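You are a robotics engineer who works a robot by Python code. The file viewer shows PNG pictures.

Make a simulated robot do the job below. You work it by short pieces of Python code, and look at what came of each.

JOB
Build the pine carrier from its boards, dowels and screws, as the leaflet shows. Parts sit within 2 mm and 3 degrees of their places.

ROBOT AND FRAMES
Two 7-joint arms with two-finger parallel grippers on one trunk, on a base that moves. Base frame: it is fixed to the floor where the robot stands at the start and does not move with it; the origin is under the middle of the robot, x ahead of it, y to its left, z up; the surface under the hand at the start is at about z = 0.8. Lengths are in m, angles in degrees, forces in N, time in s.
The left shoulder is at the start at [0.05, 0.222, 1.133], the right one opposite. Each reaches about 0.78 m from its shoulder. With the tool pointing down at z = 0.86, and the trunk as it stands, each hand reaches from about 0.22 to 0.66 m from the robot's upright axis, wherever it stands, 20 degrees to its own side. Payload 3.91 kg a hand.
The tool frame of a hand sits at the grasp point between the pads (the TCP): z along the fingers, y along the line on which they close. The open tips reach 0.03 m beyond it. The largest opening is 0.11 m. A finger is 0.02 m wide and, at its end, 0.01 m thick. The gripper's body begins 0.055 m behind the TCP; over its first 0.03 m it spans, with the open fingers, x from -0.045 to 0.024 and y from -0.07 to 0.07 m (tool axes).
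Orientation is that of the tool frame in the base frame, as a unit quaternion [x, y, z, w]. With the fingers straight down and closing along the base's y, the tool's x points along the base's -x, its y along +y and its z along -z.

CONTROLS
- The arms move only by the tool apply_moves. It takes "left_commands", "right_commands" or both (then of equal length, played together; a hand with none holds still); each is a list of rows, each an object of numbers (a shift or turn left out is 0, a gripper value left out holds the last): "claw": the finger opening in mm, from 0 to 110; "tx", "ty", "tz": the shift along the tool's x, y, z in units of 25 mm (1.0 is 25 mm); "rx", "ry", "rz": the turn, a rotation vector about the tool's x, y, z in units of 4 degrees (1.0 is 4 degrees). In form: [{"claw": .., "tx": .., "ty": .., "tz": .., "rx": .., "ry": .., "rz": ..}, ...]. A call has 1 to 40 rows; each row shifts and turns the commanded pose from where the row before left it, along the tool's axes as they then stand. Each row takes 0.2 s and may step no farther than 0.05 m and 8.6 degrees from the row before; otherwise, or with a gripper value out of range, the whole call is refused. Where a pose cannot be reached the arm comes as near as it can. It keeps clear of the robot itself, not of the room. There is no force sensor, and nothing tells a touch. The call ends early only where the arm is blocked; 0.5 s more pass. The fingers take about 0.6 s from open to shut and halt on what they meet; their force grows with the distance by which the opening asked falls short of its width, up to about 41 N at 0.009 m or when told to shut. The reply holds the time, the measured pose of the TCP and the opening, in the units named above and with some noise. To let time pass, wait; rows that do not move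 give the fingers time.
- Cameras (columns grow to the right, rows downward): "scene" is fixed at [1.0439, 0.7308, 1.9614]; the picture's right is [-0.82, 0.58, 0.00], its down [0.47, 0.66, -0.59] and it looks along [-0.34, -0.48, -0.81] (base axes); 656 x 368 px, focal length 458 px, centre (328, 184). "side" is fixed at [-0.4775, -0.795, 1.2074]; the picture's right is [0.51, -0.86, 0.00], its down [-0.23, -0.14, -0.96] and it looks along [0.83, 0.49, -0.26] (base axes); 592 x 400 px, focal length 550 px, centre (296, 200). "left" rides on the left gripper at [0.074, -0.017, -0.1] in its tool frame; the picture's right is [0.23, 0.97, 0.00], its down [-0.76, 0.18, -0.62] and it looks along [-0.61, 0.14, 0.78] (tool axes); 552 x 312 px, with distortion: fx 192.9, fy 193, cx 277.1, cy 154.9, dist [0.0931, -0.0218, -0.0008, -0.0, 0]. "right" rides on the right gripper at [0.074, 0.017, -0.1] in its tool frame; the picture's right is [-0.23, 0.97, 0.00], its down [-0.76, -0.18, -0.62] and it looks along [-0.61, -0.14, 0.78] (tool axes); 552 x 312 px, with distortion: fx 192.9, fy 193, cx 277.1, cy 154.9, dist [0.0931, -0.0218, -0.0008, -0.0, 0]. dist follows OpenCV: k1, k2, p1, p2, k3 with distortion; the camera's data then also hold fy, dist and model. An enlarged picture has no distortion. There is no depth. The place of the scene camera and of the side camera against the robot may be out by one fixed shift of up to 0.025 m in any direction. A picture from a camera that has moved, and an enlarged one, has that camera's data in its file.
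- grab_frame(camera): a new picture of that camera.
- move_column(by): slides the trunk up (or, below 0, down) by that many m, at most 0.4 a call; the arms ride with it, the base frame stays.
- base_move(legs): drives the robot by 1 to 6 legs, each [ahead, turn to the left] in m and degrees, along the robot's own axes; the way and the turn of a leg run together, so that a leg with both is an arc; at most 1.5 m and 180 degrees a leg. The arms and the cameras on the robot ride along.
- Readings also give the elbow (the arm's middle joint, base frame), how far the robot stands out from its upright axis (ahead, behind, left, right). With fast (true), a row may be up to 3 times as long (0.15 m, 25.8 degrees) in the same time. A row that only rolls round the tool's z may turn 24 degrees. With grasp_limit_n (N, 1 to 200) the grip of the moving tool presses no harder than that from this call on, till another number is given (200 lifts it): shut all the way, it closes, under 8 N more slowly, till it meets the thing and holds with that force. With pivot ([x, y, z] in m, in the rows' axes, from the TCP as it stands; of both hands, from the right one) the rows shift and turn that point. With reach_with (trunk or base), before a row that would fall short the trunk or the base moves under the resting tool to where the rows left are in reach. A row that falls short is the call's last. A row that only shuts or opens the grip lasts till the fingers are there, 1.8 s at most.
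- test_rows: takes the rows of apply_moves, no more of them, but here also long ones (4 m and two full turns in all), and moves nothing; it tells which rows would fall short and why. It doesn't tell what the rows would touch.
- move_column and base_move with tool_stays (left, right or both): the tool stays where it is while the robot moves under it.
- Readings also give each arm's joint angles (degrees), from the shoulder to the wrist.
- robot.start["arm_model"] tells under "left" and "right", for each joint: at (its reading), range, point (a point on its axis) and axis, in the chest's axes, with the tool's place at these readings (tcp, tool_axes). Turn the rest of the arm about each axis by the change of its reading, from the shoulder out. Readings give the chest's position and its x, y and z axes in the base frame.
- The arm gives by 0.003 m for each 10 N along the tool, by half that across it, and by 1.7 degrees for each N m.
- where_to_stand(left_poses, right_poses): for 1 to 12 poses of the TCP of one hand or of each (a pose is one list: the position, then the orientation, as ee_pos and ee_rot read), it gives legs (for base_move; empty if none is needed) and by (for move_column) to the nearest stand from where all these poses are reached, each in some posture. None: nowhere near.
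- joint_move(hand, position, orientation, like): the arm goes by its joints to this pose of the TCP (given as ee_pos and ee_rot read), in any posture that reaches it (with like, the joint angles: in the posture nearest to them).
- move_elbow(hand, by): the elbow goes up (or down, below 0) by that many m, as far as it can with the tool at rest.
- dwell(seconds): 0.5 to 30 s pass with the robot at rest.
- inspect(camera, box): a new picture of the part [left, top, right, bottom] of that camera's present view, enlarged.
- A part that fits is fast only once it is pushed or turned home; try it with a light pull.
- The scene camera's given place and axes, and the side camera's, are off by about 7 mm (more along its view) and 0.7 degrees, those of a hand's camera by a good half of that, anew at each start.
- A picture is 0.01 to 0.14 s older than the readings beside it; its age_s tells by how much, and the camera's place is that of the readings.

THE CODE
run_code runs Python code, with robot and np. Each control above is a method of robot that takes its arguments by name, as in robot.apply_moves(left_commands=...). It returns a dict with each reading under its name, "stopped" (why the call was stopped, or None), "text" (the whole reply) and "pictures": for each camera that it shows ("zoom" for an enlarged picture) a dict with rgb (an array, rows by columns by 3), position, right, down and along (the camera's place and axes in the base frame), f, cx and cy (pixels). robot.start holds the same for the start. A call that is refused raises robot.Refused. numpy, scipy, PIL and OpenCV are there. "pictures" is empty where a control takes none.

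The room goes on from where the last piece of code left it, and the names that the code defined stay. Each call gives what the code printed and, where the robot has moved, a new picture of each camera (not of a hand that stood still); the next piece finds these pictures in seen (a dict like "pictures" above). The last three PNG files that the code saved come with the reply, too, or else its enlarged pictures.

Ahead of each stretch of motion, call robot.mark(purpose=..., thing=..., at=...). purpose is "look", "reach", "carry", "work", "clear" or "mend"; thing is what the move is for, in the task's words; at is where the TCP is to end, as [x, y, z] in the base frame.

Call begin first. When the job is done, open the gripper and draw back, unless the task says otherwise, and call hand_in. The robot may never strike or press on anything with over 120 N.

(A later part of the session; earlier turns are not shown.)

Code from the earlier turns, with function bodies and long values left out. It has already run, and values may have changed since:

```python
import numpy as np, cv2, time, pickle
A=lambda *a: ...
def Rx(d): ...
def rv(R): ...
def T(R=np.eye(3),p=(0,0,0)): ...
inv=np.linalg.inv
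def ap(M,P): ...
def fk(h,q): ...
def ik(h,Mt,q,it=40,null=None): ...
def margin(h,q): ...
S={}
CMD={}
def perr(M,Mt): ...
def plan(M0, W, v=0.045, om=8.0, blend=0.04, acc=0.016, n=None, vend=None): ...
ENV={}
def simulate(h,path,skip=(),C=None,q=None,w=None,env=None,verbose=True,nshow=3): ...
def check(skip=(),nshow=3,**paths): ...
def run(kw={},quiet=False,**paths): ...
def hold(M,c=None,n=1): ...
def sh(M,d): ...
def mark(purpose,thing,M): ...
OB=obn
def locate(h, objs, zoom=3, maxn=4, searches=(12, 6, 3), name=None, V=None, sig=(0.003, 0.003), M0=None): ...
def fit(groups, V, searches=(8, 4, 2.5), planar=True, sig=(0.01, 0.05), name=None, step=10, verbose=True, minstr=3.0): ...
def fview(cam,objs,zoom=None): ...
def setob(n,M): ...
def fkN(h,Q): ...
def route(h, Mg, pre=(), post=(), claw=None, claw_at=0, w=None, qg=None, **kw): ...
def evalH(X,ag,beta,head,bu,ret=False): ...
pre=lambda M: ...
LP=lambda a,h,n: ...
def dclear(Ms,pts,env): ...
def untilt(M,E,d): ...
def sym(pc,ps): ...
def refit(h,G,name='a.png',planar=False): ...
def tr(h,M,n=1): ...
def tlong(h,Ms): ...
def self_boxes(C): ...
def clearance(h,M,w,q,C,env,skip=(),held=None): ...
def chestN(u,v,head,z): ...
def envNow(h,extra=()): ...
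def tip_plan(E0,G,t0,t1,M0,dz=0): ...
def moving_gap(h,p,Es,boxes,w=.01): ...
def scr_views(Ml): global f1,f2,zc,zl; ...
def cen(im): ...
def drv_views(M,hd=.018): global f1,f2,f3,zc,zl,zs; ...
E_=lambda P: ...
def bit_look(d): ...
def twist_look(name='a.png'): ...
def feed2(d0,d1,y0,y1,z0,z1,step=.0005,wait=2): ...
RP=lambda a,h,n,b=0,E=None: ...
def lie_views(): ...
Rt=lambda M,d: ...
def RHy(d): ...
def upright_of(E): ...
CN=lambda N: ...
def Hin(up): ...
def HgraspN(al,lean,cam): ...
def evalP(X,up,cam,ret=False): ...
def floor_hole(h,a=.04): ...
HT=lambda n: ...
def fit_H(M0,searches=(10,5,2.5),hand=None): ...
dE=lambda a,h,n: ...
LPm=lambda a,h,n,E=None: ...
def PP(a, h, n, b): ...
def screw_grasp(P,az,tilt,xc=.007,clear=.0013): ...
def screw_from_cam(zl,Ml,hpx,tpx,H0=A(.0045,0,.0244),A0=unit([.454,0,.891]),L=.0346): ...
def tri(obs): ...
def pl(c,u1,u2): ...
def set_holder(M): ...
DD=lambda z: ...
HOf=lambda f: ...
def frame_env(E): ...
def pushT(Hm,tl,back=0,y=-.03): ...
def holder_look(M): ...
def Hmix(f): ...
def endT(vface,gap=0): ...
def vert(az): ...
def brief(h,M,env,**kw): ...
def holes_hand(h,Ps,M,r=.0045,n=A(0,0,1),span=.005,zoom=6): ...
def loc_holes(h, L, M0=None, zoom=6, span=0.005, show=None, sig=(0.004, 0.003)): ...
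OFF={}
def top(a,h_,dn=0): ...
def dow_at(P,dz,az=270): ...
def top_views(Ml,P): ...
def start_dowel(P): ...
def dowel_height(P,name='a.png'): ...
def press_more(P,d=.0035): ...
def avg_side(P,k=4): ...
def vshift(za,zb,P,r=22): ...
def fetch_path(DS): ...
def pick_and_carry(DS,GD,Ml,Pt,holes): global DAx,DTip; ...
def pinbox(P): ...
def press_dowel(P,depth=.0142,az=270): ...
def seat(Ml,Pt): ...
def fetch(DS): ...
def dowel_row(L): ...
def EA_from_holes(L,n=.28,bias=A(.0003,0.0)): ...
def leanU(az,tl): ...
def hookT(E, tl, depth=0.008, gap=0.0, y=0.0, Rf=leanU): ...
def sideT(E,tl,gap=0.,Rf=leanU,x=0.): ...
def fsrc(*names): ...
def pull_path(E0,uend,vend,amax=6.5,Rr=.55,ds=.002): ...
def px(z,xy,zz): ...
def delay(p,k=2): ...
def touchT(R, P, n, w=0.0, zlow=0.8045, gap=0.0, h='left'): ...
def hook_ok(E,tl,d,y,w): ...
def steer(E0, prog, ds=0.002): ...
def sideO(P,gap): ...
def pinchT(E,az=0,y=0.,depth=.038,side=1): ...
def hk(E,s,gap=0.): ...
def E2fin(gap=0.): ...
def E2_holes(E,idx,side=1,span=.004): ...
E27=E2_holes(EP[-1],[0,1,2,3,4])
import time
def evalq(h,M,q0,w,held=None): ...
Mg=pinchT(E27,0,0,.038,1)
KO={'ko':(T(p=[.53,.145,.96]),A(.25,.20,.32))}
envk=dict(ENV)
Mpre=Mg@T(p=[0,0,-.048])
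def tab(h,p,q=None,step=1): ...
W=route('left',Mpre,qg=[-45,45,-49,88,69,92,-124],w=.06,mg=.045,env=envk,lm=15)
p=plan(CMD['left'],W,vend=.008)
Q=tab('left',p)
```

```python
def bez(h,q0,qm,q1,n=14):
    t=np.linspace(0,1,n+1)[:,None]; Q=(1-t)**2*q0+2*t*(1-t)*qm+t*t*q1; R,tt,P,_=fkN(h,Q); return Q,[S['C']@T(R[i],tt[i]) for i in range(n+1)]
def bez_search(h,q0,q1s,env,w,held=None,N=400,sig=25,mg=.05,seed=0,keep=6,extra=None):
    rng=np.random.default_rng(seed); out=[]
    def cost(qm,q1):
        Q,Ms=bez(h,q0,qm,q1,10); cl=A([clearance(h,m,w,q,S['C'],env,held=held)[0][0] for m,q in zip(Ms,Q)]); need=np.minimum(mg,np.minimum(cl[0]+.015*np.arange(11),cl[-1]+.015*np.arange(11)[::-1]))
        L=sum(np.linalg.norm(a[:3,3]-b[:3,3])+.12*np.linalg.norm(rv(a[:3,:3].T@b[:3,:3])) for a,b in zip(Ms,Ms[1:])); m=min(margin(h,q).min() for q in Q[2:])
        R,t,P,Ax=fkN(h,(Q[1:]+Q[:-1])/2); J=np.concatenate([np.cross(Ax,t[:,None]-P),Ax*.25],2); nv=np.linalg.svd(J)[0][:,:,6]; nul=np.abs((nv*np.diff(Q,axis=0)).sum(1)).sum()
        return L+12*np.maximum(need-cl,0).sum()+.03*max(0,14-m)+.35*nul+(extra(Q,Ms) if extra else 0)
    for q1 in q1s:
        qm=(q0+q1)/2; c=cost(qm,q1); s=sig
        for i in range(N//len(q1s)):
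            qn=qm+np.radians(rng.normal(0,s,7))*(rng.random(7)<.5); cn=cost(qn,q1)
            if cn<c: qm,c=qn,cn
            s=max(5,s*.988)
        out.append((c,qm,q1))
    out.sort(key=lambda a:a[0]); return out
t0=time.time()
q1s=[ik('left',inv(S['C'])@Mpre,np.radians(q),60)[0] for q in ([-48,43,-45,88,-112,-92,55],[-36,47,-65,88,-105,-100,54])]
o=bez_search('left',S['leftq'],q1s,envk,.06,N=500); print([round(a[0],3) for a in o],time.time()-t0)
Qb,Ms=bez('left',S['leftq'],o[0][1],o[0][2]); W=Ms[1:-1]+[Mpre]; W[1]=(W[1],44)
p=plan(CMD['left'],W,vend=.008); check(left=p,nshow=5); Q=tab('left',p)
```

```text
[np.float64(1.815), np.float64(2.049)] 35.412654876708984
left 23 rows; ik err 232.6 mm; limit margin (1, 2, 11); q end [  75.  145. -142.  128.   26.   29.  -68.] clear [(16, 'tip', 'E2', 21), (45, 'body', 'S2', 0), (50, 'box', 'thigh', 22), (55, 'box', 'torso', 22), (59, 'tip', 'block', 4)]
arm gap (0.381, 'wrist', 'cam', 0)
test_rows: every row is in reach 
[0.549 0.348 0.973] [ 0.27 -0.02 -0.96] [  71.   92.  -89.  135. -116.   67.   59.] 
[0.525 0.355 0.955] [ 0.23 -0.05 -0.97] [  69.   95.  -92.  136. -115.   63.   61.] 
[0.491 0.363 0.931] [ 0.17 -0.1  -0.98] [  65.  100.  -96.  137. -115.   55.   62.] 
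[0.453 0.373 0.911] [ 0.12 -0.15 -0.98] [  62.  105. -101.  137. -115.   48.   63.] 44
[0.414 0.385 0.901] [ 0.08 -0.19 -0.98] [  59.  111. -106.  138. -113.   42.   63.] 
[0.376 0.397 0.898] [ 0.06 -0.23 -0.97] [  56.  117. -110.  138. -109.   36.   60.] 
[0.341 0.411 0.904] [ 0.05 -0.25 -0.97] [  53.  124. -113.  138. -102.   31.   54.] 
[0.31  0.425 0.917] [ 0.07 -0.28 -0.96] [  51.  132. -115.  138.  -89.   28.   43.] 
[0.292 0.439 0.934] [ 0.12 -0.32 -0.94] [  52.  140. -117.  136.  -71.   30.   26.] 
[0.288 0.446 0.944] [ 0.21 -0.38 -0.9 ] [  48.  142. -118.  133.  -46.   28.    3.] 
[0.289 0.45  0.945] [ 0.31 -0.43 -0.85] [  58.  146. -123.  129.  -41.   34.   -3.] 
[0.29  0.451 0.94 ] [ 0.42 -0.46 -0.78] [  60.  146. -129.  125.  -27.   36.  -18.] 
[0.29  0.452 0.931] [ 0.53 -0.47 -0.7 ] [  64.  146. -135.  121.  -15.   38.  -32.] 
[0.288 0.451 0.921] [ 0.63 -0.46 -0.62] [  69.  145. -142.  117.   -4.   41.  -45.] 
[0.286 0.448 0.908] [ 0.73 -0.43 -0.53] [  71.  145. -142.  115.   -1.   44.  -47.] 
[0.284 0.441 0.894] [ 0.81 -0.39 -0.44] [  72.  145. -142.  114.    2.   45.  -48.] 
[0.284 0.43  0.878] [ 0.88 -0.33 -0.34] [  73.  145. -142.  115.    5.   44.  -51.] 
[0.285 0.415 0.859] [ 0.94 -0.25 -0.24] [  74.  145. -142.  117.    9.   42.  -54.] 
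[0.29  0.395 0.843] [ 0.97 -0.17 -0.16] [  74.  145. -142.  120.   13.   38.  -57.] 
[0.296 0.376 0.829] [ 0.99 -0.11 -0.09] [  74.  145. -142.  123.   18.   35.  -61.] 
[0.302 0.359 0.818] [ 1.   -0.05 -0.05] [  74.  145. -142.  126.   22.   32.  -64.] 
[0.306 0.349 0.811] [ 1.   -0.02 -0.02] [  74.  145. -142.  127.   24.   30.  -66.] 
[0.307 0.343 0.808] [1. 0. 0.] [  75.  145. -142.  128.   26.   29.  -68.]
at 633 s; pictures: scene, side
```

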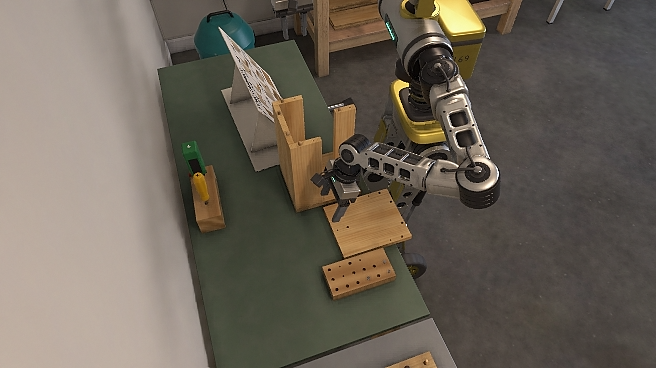

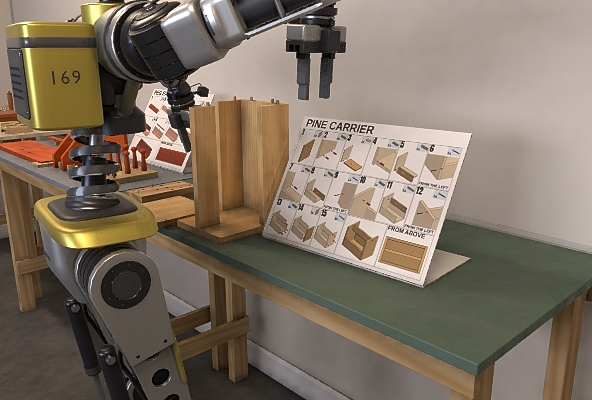

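```python
t0=time.time()
ex=lambda Q,Ms: 3*np.maximum(Q[1:,1]-np.radians(np.linspace(88,60,10)),0).sum()
o=bez_search('left',S['leftq'],q1s,envk,.06,N=700,extra=ex,seed=1); print([round(a[0],3) for a in o],time.time()-t0)
Qb,Ms=bez('left',S['leftq'],o[0][1],o[0][2]); W=Ms[1:-1]+[Mpre]; W[1]=(W[1],44)
p=plan(CMD['left'],W,vend=.008); check(left=p,nshow=5); Q=tab('left',p)
```

```text
[np.float64(2.82), np.float64(2.967)] 55.666327238082886
left 33 rows; ik err 0.0 mm; limit margin (2, 6, 32); q end [ -16.   49.  -95.   88.  -93. -113.   52.] clear [(-55, 'wrist', 'E2', 24), (-49, 'body', 'bench', 23), (-44, 'finger', 'bench', 26), (-36, 'flange', 'E2', 25), (-20, 'tip', 'bench', 28)]
arm gap (0.373, 'wrist', 'cam', 0)
test_rows: every row is in reach 
[0.573 0.347 0.993] [ 0.32 -0.01 -0.95] [  74.   90.  -87.  133. -115.   69.   57.] 
[0.596 0.351 1.014] [ 0.37 -0.01 -0.93] [  76.   89.  -85.  131. -113.   69.   56.] 
[0.628 0.357 1.044] [ 0.44 -0.03 -0.9 ] [  79.   88.  -82.  127. -111.   69.   54.] 
[0.656 0.361 1.079] [ 0.51 -0.05 -0.86] [  82.   87.  -79.  123. -109.   69.   53.] 44
[0.68  0.364 1.115] [ 0.58 -0.09 -0.81] [  84.   86.  -76.  119. -107.   67.   51.] 
[0.703 0.366 1.154] [ 0.65 -0.13 -0.75] [  87.   85.  -73.  115. -104.   66.   50.] 
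[0.724 0.366 1.193] [ 0.71 -0.19 -0.67] [  89.   83.  -71.  111. -102.   63.   48.] 
[0.745 0.365 1.23 ] [ 0.77 -0.26 -0.58] [ 91.  81. -69. 106. -99.  58.  46.] 
[0.765 0.362 1.259] [ 0.82 -0.32 -0.48] [ 91.  80. -68. 102. -97.  52.  45.] 
[0.787 0.358 1.275] [ 0.85 -0.38 -0.37] [ 90.  78. -67.  98. -94.  44.  44.] 
[0.811 0.353 1.273] [ 0.87 -0.42 -0.26] [ 86.  76. -68.  94. -92.  33.  44.] 
[0.834 0.347 1.247] [ 0.89 -0.44 -0.15] [ 81.  74. -70.  91. -90.  20.  44.] 
[0.849 0.341 1.206] [ 0.9  -0.43 -0.07] [ 74.  72. -72.  89. -91.   8.  46.] 
[0.852 0.337 1.162] [ 0.91 -0.42 -0.03] [ 69.  70. -75.  88. -78.  -3.  35.] 
[0.848 0.334 1.118] [ 0.92 -0.4   0.  ] [ 62.  69. -74.  87. -84. -11.  41.] 
[0.838 0.332 1.074] [ 0.92 -0.38  0.03] [ 56.  67. -75.  87. -85. -20.  43.] 
[0.822 0.33  1.033] [ 0.93 -0.36  0.04] [ 51.  66. -77.  86. -85. -27.  43.] 
[0.8   0.328 0.994] [ 0.94 -0.34  0.05] [ 46.  65. -78.  86. -85. -35.  44.] 
[0.776 0.327 0.957] [ 0.94 -0.32  0.06] [ 41.  63. -80.  86. -85. -42.  45.] 
[0.745 0.326 0.925] [ 0.95 -0.3   0.06] [ 36.  63. -81.  87. -85. -49.  45.] 
[0.712 0.325 0.895] [ 0.96 -0.28  0.07] [ 31.  62. -83.  87. -86. -55.  46.] 
[0.678 0.325 0.867] [ 0.96 -0.26  0.07] [ 26.  60. -84.  86. -86. -62.  47.] 
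[0.64  0.326 0.845] [ 0.97 -0.24  0.07] [ 21.  59. -86.  87. -87. -68.  47.] 
[0.598 0.327 0.83 ] [ 0.97 -0.21  0.06] [ 16.  58. -87.  88. -87. -74.  47.] 
[0.556 0.328 0.814] [ 0.98 -0.19  0.06] [ 11.  57. -88.  88. -88. -80.  48.] 
[0.514 0.329 0.801] [ 0.99 -0.16  0.05] [  7.  55. -90.  87. -89. -86.  49.] 
[0.47  0.332 0.797] [ 0.99 -0.13  0.04] [  2.  54. -91.  88. -89. -92.  49.] 
[0.425 0.335 0.8  ] [ 1.   -0.09  0.03] [ -3.  54. -92.  90. -90. -98.  49.] 
[0.386 0.338 0.802] [ 1.   -0.06  0.02] [  -7.   53.  -93.   90.  -91. -103.   50.] 
[0.355 0.34  0.805] [ 1.   -0.04  0.01] [ -11.   52.  -94.   89.  -92. -107.   50.] 
[0.331 0.341 0.806] [ 1.   -0.02  0.01] [ -13.   51.  -95.   89.  -93. -110.   51.] 
[0.315 0.343 0.807] [ 1.   -0.01  0.  ] [ -15.   50.  -95.   88.  -93. -112.   52.] 
[0.307 0.343 0.808] [1. 0. 0.] [ -16.   49.  -95.   88.  -93. -113.   52.]
at 633 s; pictures: scene, side
```

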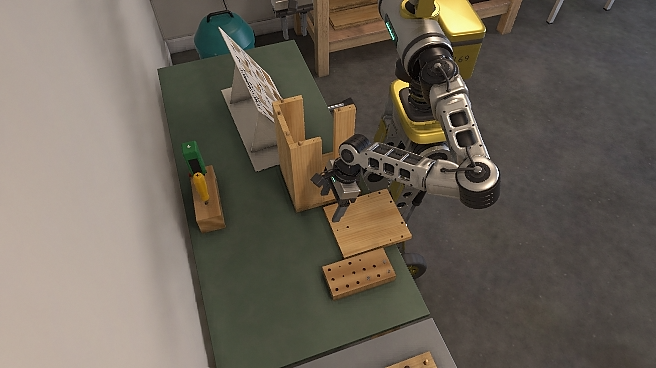

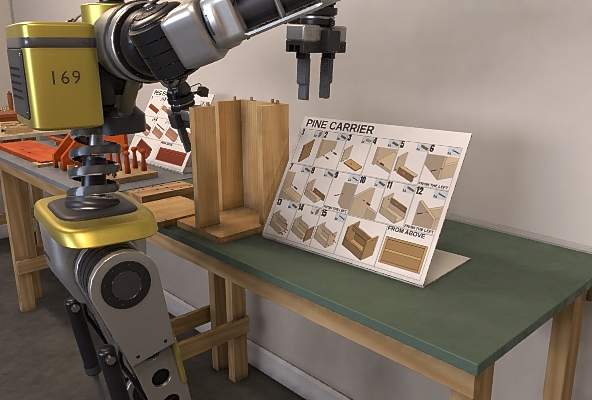

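```python
def wrist_of(h,q): return ap(S['C'],fk(h,q)[1][5])
def to_wrist(h,q,P,n=12):
    q=q.copy(); P0=wrist_of(h,q)
    for f in np.linspace(0,1,n+1)[1:]:
        Pt=P0+(A(P)-P0)*f
        for it in range(4):
            w=wrist_of(h,q); J=np.array([(wrist_of(h,q+np.eye(7)[j]*1e-5)-w)/1e-5 for j in range(4)]).T; q[:4]+=np.linalg.pinv(J)@(Pt-w)
    return q
print(wrist_of('left',S['leftq']).round(3))
def build(h,q0,spec):
    Q=[q0]
    for P,w in spec:
        q=to_wrist(h,Q[-1],P); q[4:]=np.radians(w); Q.append(q)
    Qd=np.vstack([a+(b-a)*np.linspace(0,1,5)[1:,None] for a,b in zip(Q,Q[1:])]); R,t,_,_=fkN(h,Qd); return [S['C']@T(R[i],t[i]) for i in range(len(Qd))],Q
Ms,Qk=build('left',S['leftq'],[([.53,.42,1.10],[-108,30,54]),([.45,.49,1.02],[-100,-12,50]),([.30,.47,.96],[-97,-52,48]),([.16,.42,.90],[-98,-88,48])])
W=Ms+[Mpre@T(p=[0,.02,-.012]),Mpre]; W[1]=(W[1],44)
p=plan(CMD['left'],W,vend=.008); check(left=p,nshow=5); Q=tab('left',p)
```

```text
[0.506 0.346 1.159]
left 22 rows; ik err 0.0 mm; limit margin (1, 6, 20); q end [ -16.   49.  -96.   88.  -93. -114.   52.] clear [(-8, 'tip', 'E2', 12), (5, 'tip', 'bench', 11), (10, 'body', 'pins', 8), (16, 'body', 'block', 8), (36, 'finger', 'block', 7)]
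arm gap (0.381, 'wrist', 'cam', 0)
test_rows: every row is in reach 
[0.566 0.344 0.976] [ 0.3  -0.04 -0.95] [  72.   90.  -89.  133. -115.   65.   58.] 
[0.577 0.343 0.965] [ 0.32 -0.12 -0.94] [  70.   91.  -90.  129. -114.   57.   57.] 44
[0.594 0.345 0.955] [ 0.37 -0.22 -0.9 ] [  69.   91.  -92.  125. -112.   47.   56.] 
[0.611 0.353 0.948] [ 0.44 -0.29 -0.85] [  67.   92.  -93.  121. -110.   36.   55.] 
[0.616 0.363 0.937] [ 0.51 -0.35 -0.79] [  65.   93.  -96.  118. -108.   24.   54.] 
[0.607 0.378 0.923] [ 0.57 -0.39 -0.72] [  62.   95. -100.  116. -106.   11.   53.] 
[0.594 0.4   0.912] [ 0.65 -0.4  -0.65] [  65.   98. -111.  114. -103.   -2.   51.] 
[0.563 0.409 0.896] [ 0.71 -0.4  -0.57] [  63.   99. -119.  114. -101.  -16.   50.] 
[0.523 0.399 0.881] [ 0.73 -0.43 -0.53] [  60.   99. -126.  115. -100.  -28.   49.] 
[0.481 0.393 0.874] [ 0.76 -0.43 -0.49] [  57.   98. -133.  117.  -99.  -41.   49.] 
[0.439 0.383 0.864] [ 0.78 -0.43 -0.46] [  53.   94. -141.  117.  -98.  -54.   48.] 
[0.403 0.364 0.848] [ 0.77 -0.46 -0.43] [  42.   85. -140.  115.  -97.  -66.   48.] 
[0.366 0.345 0.837] [ 0.76 -0.5  -0.41] [  36.   77. -144.  112.  -96.  -77.   48.] 
[0.326 0.327 0.831] [ 0.77 -0.52 -0.38] [  28.   69. -145.  110.  -96.  -87.   48.] 
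[0.303 0.322 0.83 ] [ 0.83 -0.46 -0.31] [  19.   62. -142.  106.  -93.  -99.   47.] 
[0.301 0.327 0.829] [ 0.9  -0.36 -0.24] [  14.   58. -138.  103.  -91. -108.   46.] 
[0.3   0.332 0.829] [ 0.95 -0.26 -0.17] [  -0.   58. -120.  100.  -94. -108.   47.] 
[0.298 0.336 0.828] [ 0.98 -0.17 -0.11] [  -3.   55. -118.   97.  -92. -114.   47.] 
[0.297 0.339 0.828] [ 0.99 -0.09 -0.06] [ -11.   54. -106.   94.  -94. -114.   48.] 
[0.298 0.342 0.823] [ 1.   -0.03 -0.02] [ -16.   52.  -98.   92.  -95. -114.   50.] 
[0.303 0.343 0.814] [1. 0. 0.] [ -16.   50.  -96.   89.  -93. -114.   51.] 
[0.307 0.343 0.808] [1. 0. 0.] [ -16.   49.  -96.   88.  -93. -114.   52.]
at 633 s; pictures: scene, side
```

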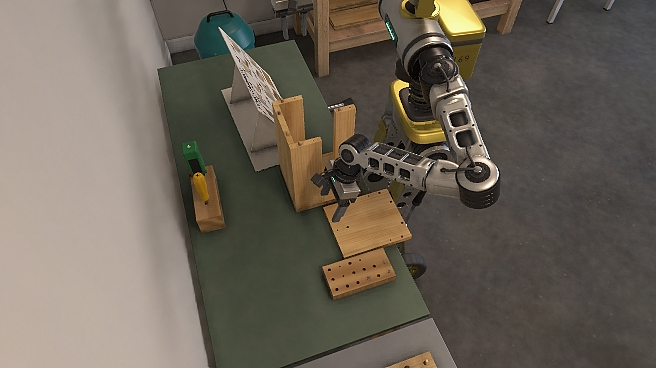

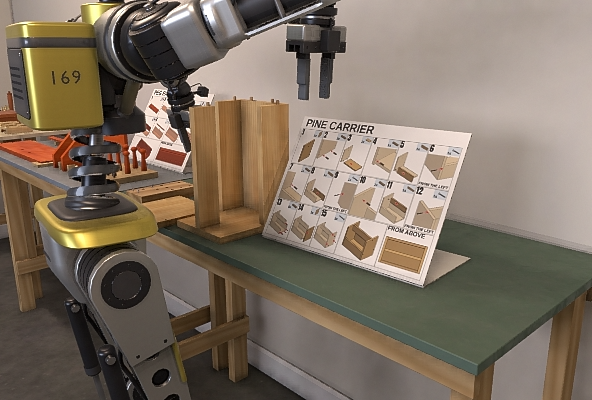

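```python
Mg=pinchT(E27,-15,.017,.037,1); Mpre=sh(Mg,[-.05,.012,0]); GL=inv(E27)@Mg
Ms,Qk=build('left',S['leftq'],[([.56,.385,1.125],[-108,32,54]),([.53,.425,1.05],[-99,-14,52]),([.36,.44,1.0],[-96,-60,52]),([.185,.43,.925],[-98,-94,54])])
W=Ms+[sh(Mpre,[-.008,.005,.025]),Mpre]; W[1]=(W[1],44)
p=plan(CMD['left'],W,vend=.008,blend=.03); check(left=p,nshow=5); Q=tab('left',p)
simulate('left',plan(Mpre,[Mg],v=.02),q=Q[-1],w=.044,nshow=5);
```

```text
left 22 rows; ik err 0.0 mm; limit margin (2, 6, 20); q end [  -9.   56. -108.   81.  -97. -113.   61.] clear [(2, 'tip', 'E2', 18), (24, 'body', 'E2', 15), (27, 'body', 'S2', 3), (28, 'finger', 'E2', 16), (45, 'tip', 'bench', 16)]
arm gap (0.377, 'wrist', 'cam', 0)
test_rows: every row is in reach 
[0.57  0.34  0.979] [ 0.31 -0.04 -0.95] [  72.   89.  -88.  133. -115.   66.   58.] 
[0.587 0.331 0.974] [ 0.34 -0.13 -0.93] [  71.   89.  -89.  129. -114.   59.   57.] 44
[0.612 0.321 0.973] [ 0.4  -0.24 -0.89] [  71.   87.  -89.  125. -112.   49.   56.] 
[0.637 0.313 0.977] [ 0.46 -0.33 -0.82] [  70.   86.  -90.  121. -110.   40.   55.] 
[0.658 0.308 0.981] [ 0.53 -0.41 -0.74] [  69.   86.  -90.  118. -108.   30.   54.] 
[0.664 0.303 0.98 ] [ 0.58 -0.49 -0.65] [  67.   86.  -91.  116. -106.   20.   54.] 
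[0.668 0.303 0.981] [ 0.63 -0.54 -0.56] [  65.   87.  -93.  115. -104.    9.   53.] 
[0.671 0.307 0.984] [ 0.69 -0.57 -0.45] [  61.   87.  -93.  114. -100.   -2.   51.] 
[0.669 0.316 0.986] [ 0.75 -0.57 -0.34] [ 58.  88. -95. 113. -99. -13.  52.] 
[0.636 0.325 0.98 ] [ 0.79 -0.56 -0.25] [ 54.  91. -99. 116. -98. -26.  52.] 
[0.596 0.337 0.978] [ 0.83 -0.52 -0.17] [  49.   94. -104.  120.  -97.  -40.   52.] 
[0.56  0.353 0.982] [ 0.88 -0.46 -0.1 ] [  45.   97. -109.  124.  -96.  -52.   52.] 
[0.521 0.364 0.973] [ 0.92 -0.39 -0.08] [  41.   97. -115.  125.  -96.  -63.   52.] 
[0.488 0.362 0.942] [ 0.92 -0.38 -0.11] [  37.   93. -120.  123.  -97.  -70.   53.] 
[0.452 0.36  0.917] [ 0.91 -0.38 -0.15] [  33.   88. -125.  120.  -97.  -77.   53.] 
[0.412 0.359 0.897] [ 0.91 -0.38 -0.19] [  29.   84. -129.  118.  -98.  -84.   53.] 
[0.37  0.359 0.883] [ 0.9  -0.38 -0.22] [  23.   79. -133.  115.  -98.  -91.   54.] 
[0.336 0.367 0.864] [ 0.93 -0.34 -0.16] [  16.   69. -134.  106.  -97. -105.   54.] 
[0.316 0.376 0.848] [ 0.95 -0.3  -0.08] [  -6.   66. -111.   97. -101. -107.   56.] 
[0.304 0.382 0.83 ] [ 0.96 -0.27 -0.02] [  -8.   60. -110.   88.  -99. -112.   58.] 
[0.303 0.381 0.815] [ 0.97 -0.26  0.  ] [  -9.   57. -109.   83.  -98. -113.   60.] 
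[0.305 0.38  0.808] [ 0.97 -0.26  0.  ] [  -9.   56. -108.   81.  -97. -113.   61.] 
left 3 rows; ik err 0.0 mm; limit margin (4, 6, 0); q end [  -3.   58. -107.   86.  -96. -106.   60.] clear [(11, 'tip', 'bench', 2), (14, 'tip', 'E2', 0), (97, 'tip', 'block', 2), (106, 'box', 'thigh', 2), (111, 'box', 'torso', 2)]
at 633 s; pictures: scene, side
```

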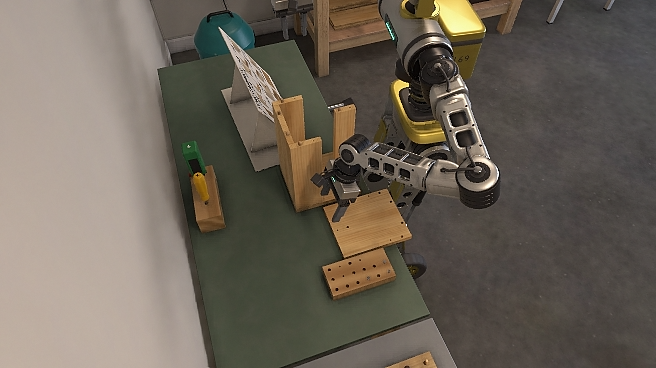

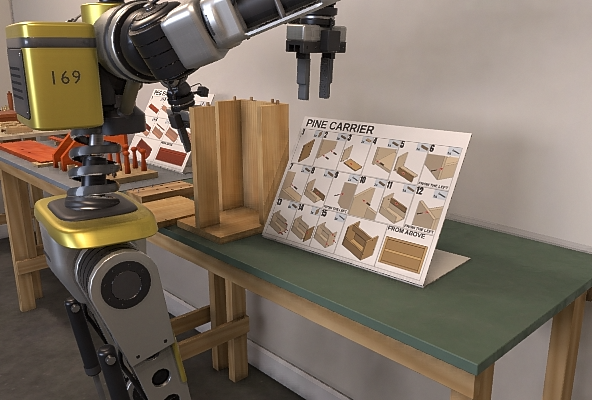

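```python
Ms,Qk=build('left',S['leftq'],[([.565,.405,1.13],[-108,32,54]),([.535,.44,1.065],[-99,-14,52]),([.38,.44,1.01],[-96,-58,52])])
Rp=Mpre[:3,:3]
W=Ms+[T(Rp@Rx(-3),[.40,.372,.945]),T(Rp,[.305,.382,.90]),sh(Mpre,[-.012,.004,.03]),Mpre]; W[1]=(W[1],44)
p=plan(CMD['left'],W,vend=.008,blend=.025); check(left=p,nshow=6); Q=tab('left',p)
```

```text
left 23 rows; ik err 0.0 mm; limit margin (2, 6, 17); q end [ -13.   56. -102.   81. -100. -111.   61.] clear [(15, 'tip', 'E2', 21), (39, 'body', 'S2', 1), (48, 'body', 'E2', 16), (58, 'finger', 'E2', 17), (60, 'body', 't3', 1), (61, 'tip', 'bench', 22)]
arm gap (0.379, 'wrist', 'cam', 0)
test_rows: every row is in reach 
[0.571 0.343 0.979] [ 0.31 -0.04 -0.95] [  72.   90.  -88.  132. -115.   66.   58.] 
[0.591 0.338 0.975] [ 0.35 -0.12 -0.93] [  71.   89.  -89.  129. -114.   59.   57.] 44
[0.619 0.335 0.976] [ 0.42 -0.21 -0.88] [  71.   88.  -89.  124. -112.   49.   56.] 
[0.648 0.336 0.981] [ 0.5  -0.29 -0.82] [  71.   88.  -89.  119. -110.   40.   55.] 
[0.671 0.338 0.987] [ 0.57 -0.36 -0.74] [  70.   87.  -90.  115. -108.   31.   54.] 
[0.678 0.332 0.989] [ 0.63 -0.43 -0.65] [  68.   88.  -91.  114. -106.   20.   54.] 
[0.682 0.33  0.993] [ 0.68 -0.49 -0.55] [  66.   88.  -92.  113. -104.    9.   53.] 
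[0.685 0.332 1.   ] [ 0.74 -0.52 -0.44] [ 64.  89. -93. 113. -99.  -1.  50.] 
[0.684 0.339 1.007] [ 0.79 -0.53 -0.32] [ 62.  90. -95. 112. -99. -12.  52.] 
[0.653 0.341 1.002] [ 0.82 -0.53 -0.22] [ 58.  93. -99. 115. -98. -25.  52.] 
[0.613 0.345 0.999] [ 0.85 -0.51 -0.13] [  54.   96. -104.  120.  -97.  -38.   52.] 
[0.577 0.356 1.003] [ 0.89 -0.45 -0.05] [  50.   98. -109.  124.  -96.  -51.   52.] 
[0.536 0.365 1.001] [ 0.92 -0.38  0.  ] [  46.   99. -116.  126.  -97.  -63.   52.] 
[0.494 0.367 0.984] [ 0.94 -0.35  0.02] [  42.   96. -123.  126.  -99.  -75.   52.] 
[0.453 0.369 0.967] [ 0.95 -0.31  0.04] [  38.   91. -130.  124. -101.  -88.   52.] 
[0.412 0.371 0.95 ] [ 0.96 -0.27  0.05] [  32.   83. -135.  120. -101. -101.   51.] 
[0.371 0.375 0.931] [ 0.97 -0.26  0.04] [  26.   76. -139.  115. -101. -112.   50.] 
[0.331 0.379 0.912] [ 0.97 -0.26  0.01] [   2.   73. -119.  109. -105. -113.   50.] 
[0.303 0.382 0.885] [ 0.97 -0.26  0.  ] [ -14.   69. -105.  101. -106. -112.   53.] 
[0.297 0.383 0.854] [ 0.97 -0.26  0.  ] [ -14.   63. -104.   92. -104. -112.   56.] 
[0.298 0.382 0.83 ] [ 0.97 -0.26  0.  ] [ -13.   59. -103.   87. -102. -112.   58.] 
[0.303 0.381 0.815] [ 0.97 -0.26  0.  ] [ -13.   57. -103.   83. -100. -111.   60.] 
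[0.305 0.38  0.808] [ 0.97 -0.26  0.  ] [ -13.   56. -102.   81. -100. -111.   61.]
at 633 s; pictures: scene, side
```

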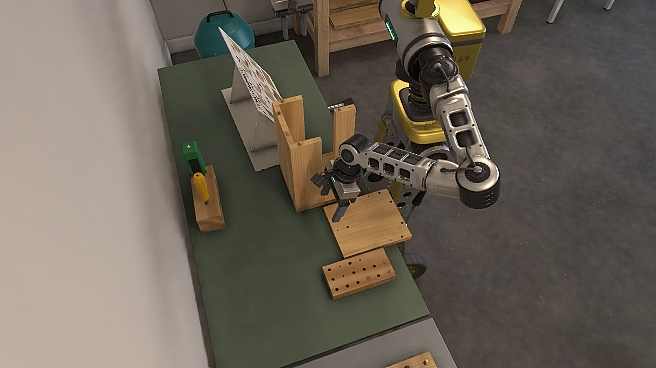

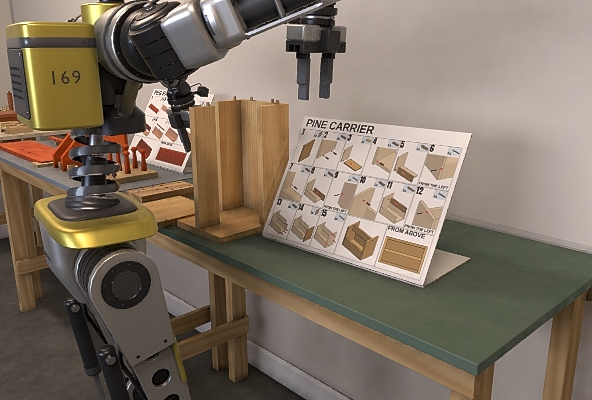

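```python
mark('reach','End B',Mg)
pa=plan(CMD['left'],W[:-2]+[T(Rp,[.296,.383,.865])],vend=.012,blend=.025)
r=run(left=pa)
```

```text
left joints allow a turn about the tool's z of : [230.0, -110.0]
left [0.292  0.3826 0.8621] w 43.8 q [ -15.   64. -103.   94. -105. -112.   55.] err mm [-4.  -0.4 -2.9] deg [ 0.17  0.06 -0.02]
chest [0.1766 0.0585 1.231 ] head -8.60 t 637.9
at 638 s; pictures: scene, left, side
```

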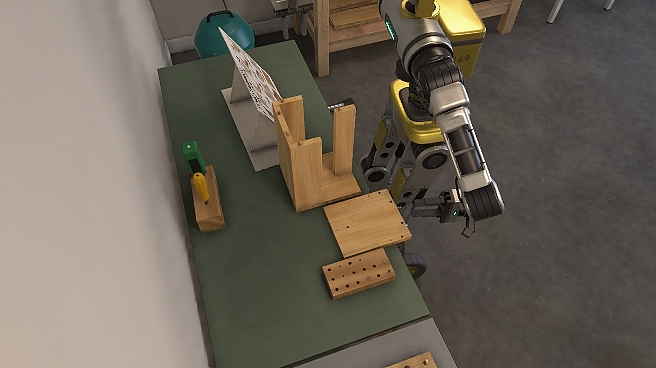

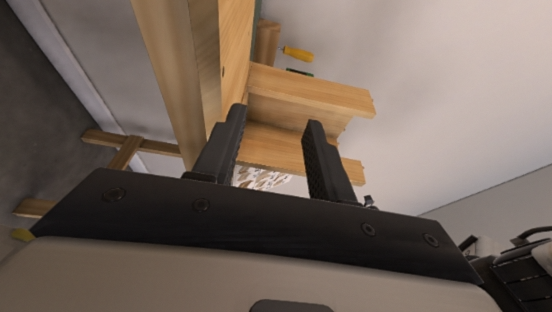

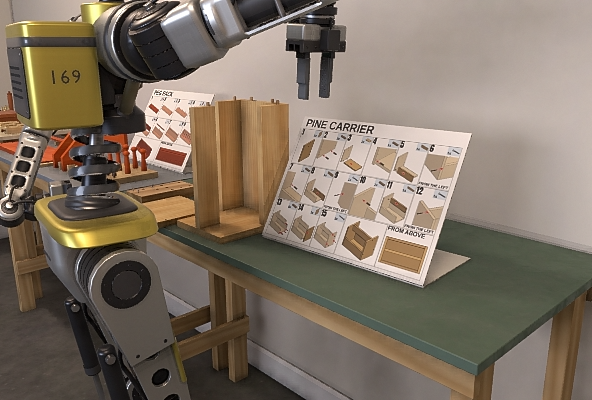

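```python
M=locate('left',['E2','S2','H'],zoom=2.5,name='a.png'); print('true-CMD',perr(M,CMD['left']))
d=M[:3,3]-S['left'][:3,3]
if np.abs(d).max()<.004:
    dC=-d+A(.001,0,.0025)
    pb=plan(CMD['left'],[sh(Mpre,dC+A(-.004,0,.004)),sh(Mg,dC+A(-.03,.008,0)),sh(Mg,dC)],v=.018,acc=.008,blend=.008,vend=.005)
    check(left=pb); run(left=pb)
    M=locate('left',['E2','S2','H'],zoom=2.5,name='b.png'); print('true-goal',perr(M,Mg))
```

```text
locate left seen-read mm [ 3.17 -3.27 -1.56] deg [-0.02 -0.1   0.14] n 252 med 0.20 sd [0.22 0.53 0.09 0.48 0.46 1.47]
true-CMD (array([-0.8327, -3.6426, -4.4599]), array([ 0.1549, -0.0375,  0.1195]))
left 8 rows; ik err 0.0 mm; limit margin (3, 6, 0); q end [  -8.   59. -100.   86.  -99. -104.   60.] clear [(10, 'tip', 'E2', 4), (13, 'tip', 'bench', 7), (96, 'tip', 'block', 7)]
arm gap (0.442, 'upper', 'cam', 6)
test_rows: every row is in reach 
left joints allow a turn about the tool's z of : [230.0, -110.0]
left [0.3526 0.3703 0.8099] w 43.8 q [ -16.   59.  -88.   86. -103.  -99.   61.] err mm [-0.7 -0.9 -1.8] deg [0.4  0.17 0.09]
chest [0.1762 0.0577 1.2299] head -8.60 t 639.7
locate left seen-read mm [ 1.7  -2.57 -0.56] deg [-0.23 -0.15 -0.13] n 214 med 0.13 sd [0.08 0.04 0.03 0.41 0.7  0.34]
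true-goal (array([-1.1873, -0.2127,  1.7417]), array([ 0.1738,  0.0234, -0.0388]))
at 640 s; pictures: scene, left, side, a.png, b.png
```

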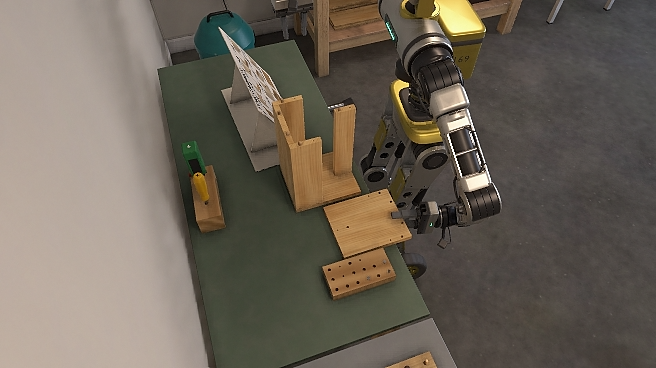

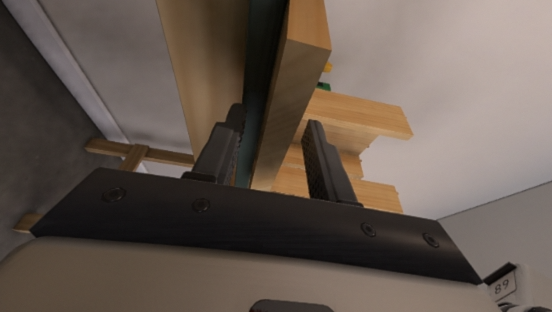

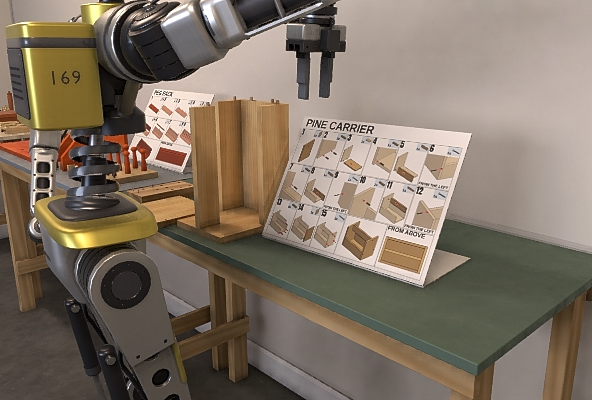

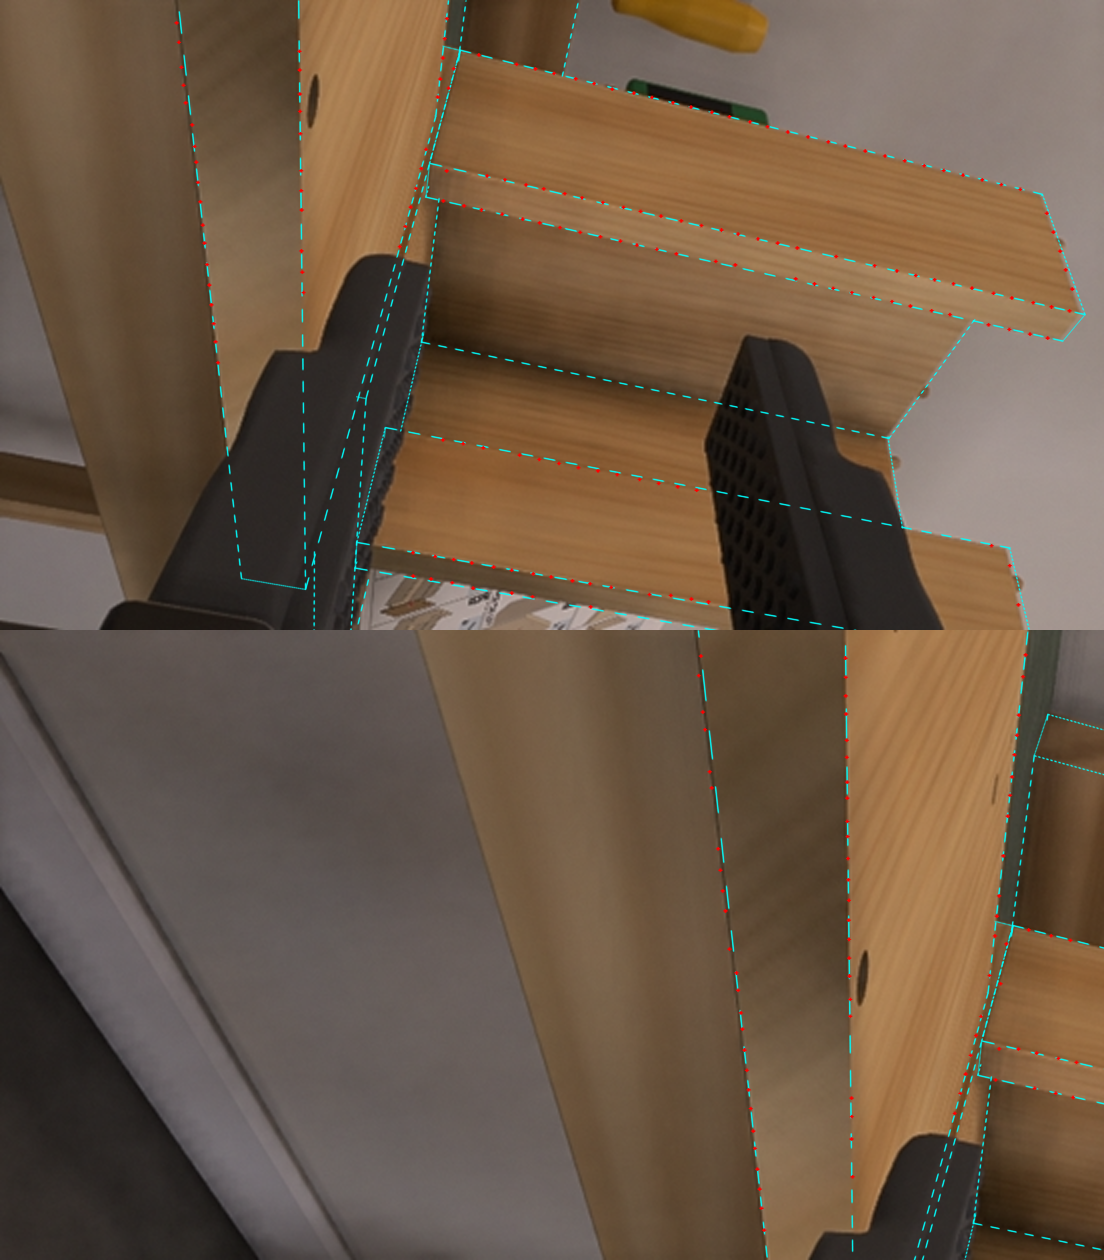

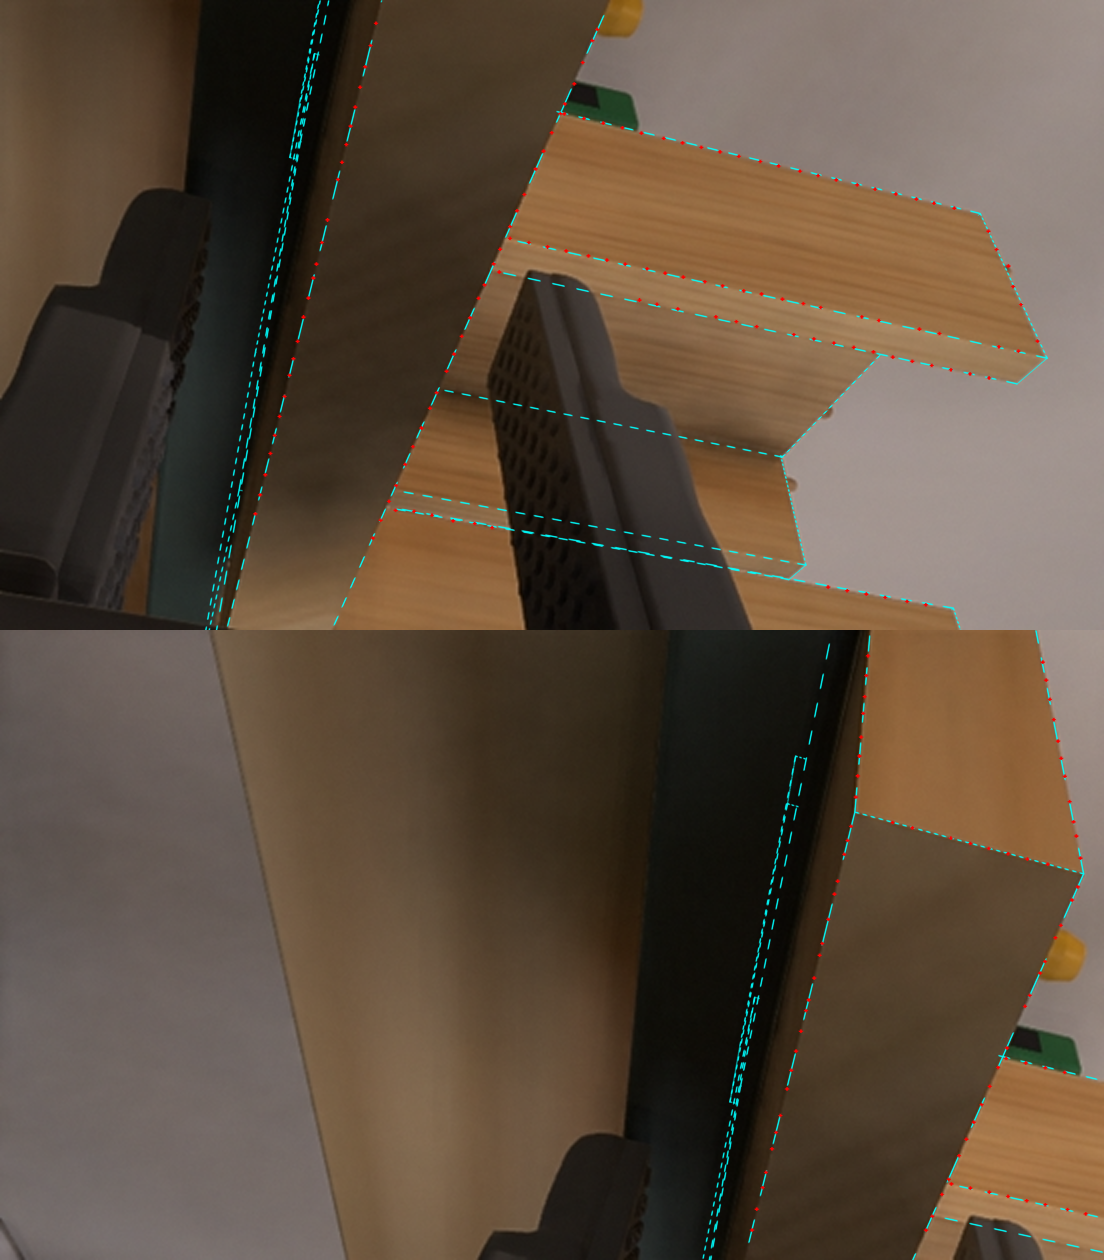

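```python
mark('carry','End B',sh(Mg,[0,0,.035]))
run(left=hold(CMD['left'],0,1),kw=dict(grasp_limit_n=200))
Mtrue=locate('left',['S2','H'],zoom=2.5); GL=inv(E27)@Mtrue; OFF['left']=Mtrue[:3,3]-S['left'][:3,3]
run(left=plan(CMD['left'],[sh(CMD['left'],[0,.002,.035])],v=.015,acc=.006))
Mt=sh(S['left'],OFF['left']); setob('E2',Mt@inv(GL))
V=[fview('scene',['E2'],3.5),fview('side',['E2'],5)]; fit([['E2']],V,searches=(8,4,2.5),planar=False,name='a.png'); print(OB['E2'][0].round(3))
```

```text
left joints allow a turn about the tool's z of : [230.0, -110.0]
left [0.3525 0.3704 0.8094] w 15.7 q [ -16.   59.  -88.   86. -103.  -99.   61.] err mm [-0.7 -0.8 -2.3] deg [ 0.17  0.06 -0.02]
chest [0.1761 0.0578 1.2299] head -8.60 t 640.5
locate left seen-read mm [ 0.08 -3.5   0.52] deg [0.01 0.12 0.25] n 82 med 0.17 sd [0.71 0.88 1.12 1.86 2.21 1.91]
left joints allow a turn about the tool's z of : [230.0, -110.0]
left [0.3528 0.3717 0.8442] w 15.7 q [ -18.   66.  -88.   96. -104. -100.   58.] err mm [-0.5 -1.5 -2.5] deg [0.11 0.46 0.02]
chest [0.1763 0.0578 1.2299] head -8.60 t 641.8
fit ['E2'] moved mm [1.63 0.57 0.52] deg [0.07 0.31 0.2 ] n 175 sd [0.1 0.  0.  0.4 0.7 0.7]
   med px 0.12, share within 1 px 0.91
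[[ 1.    -0.001  0.01   0.454]
 [ 0.001  1.     0.     0.345]
 [-0.01  -0.     1.     0.842]
 [ 0.     0.     0.     1.   ]]
at 642 s; pictures: scene, left, side, a.png
```

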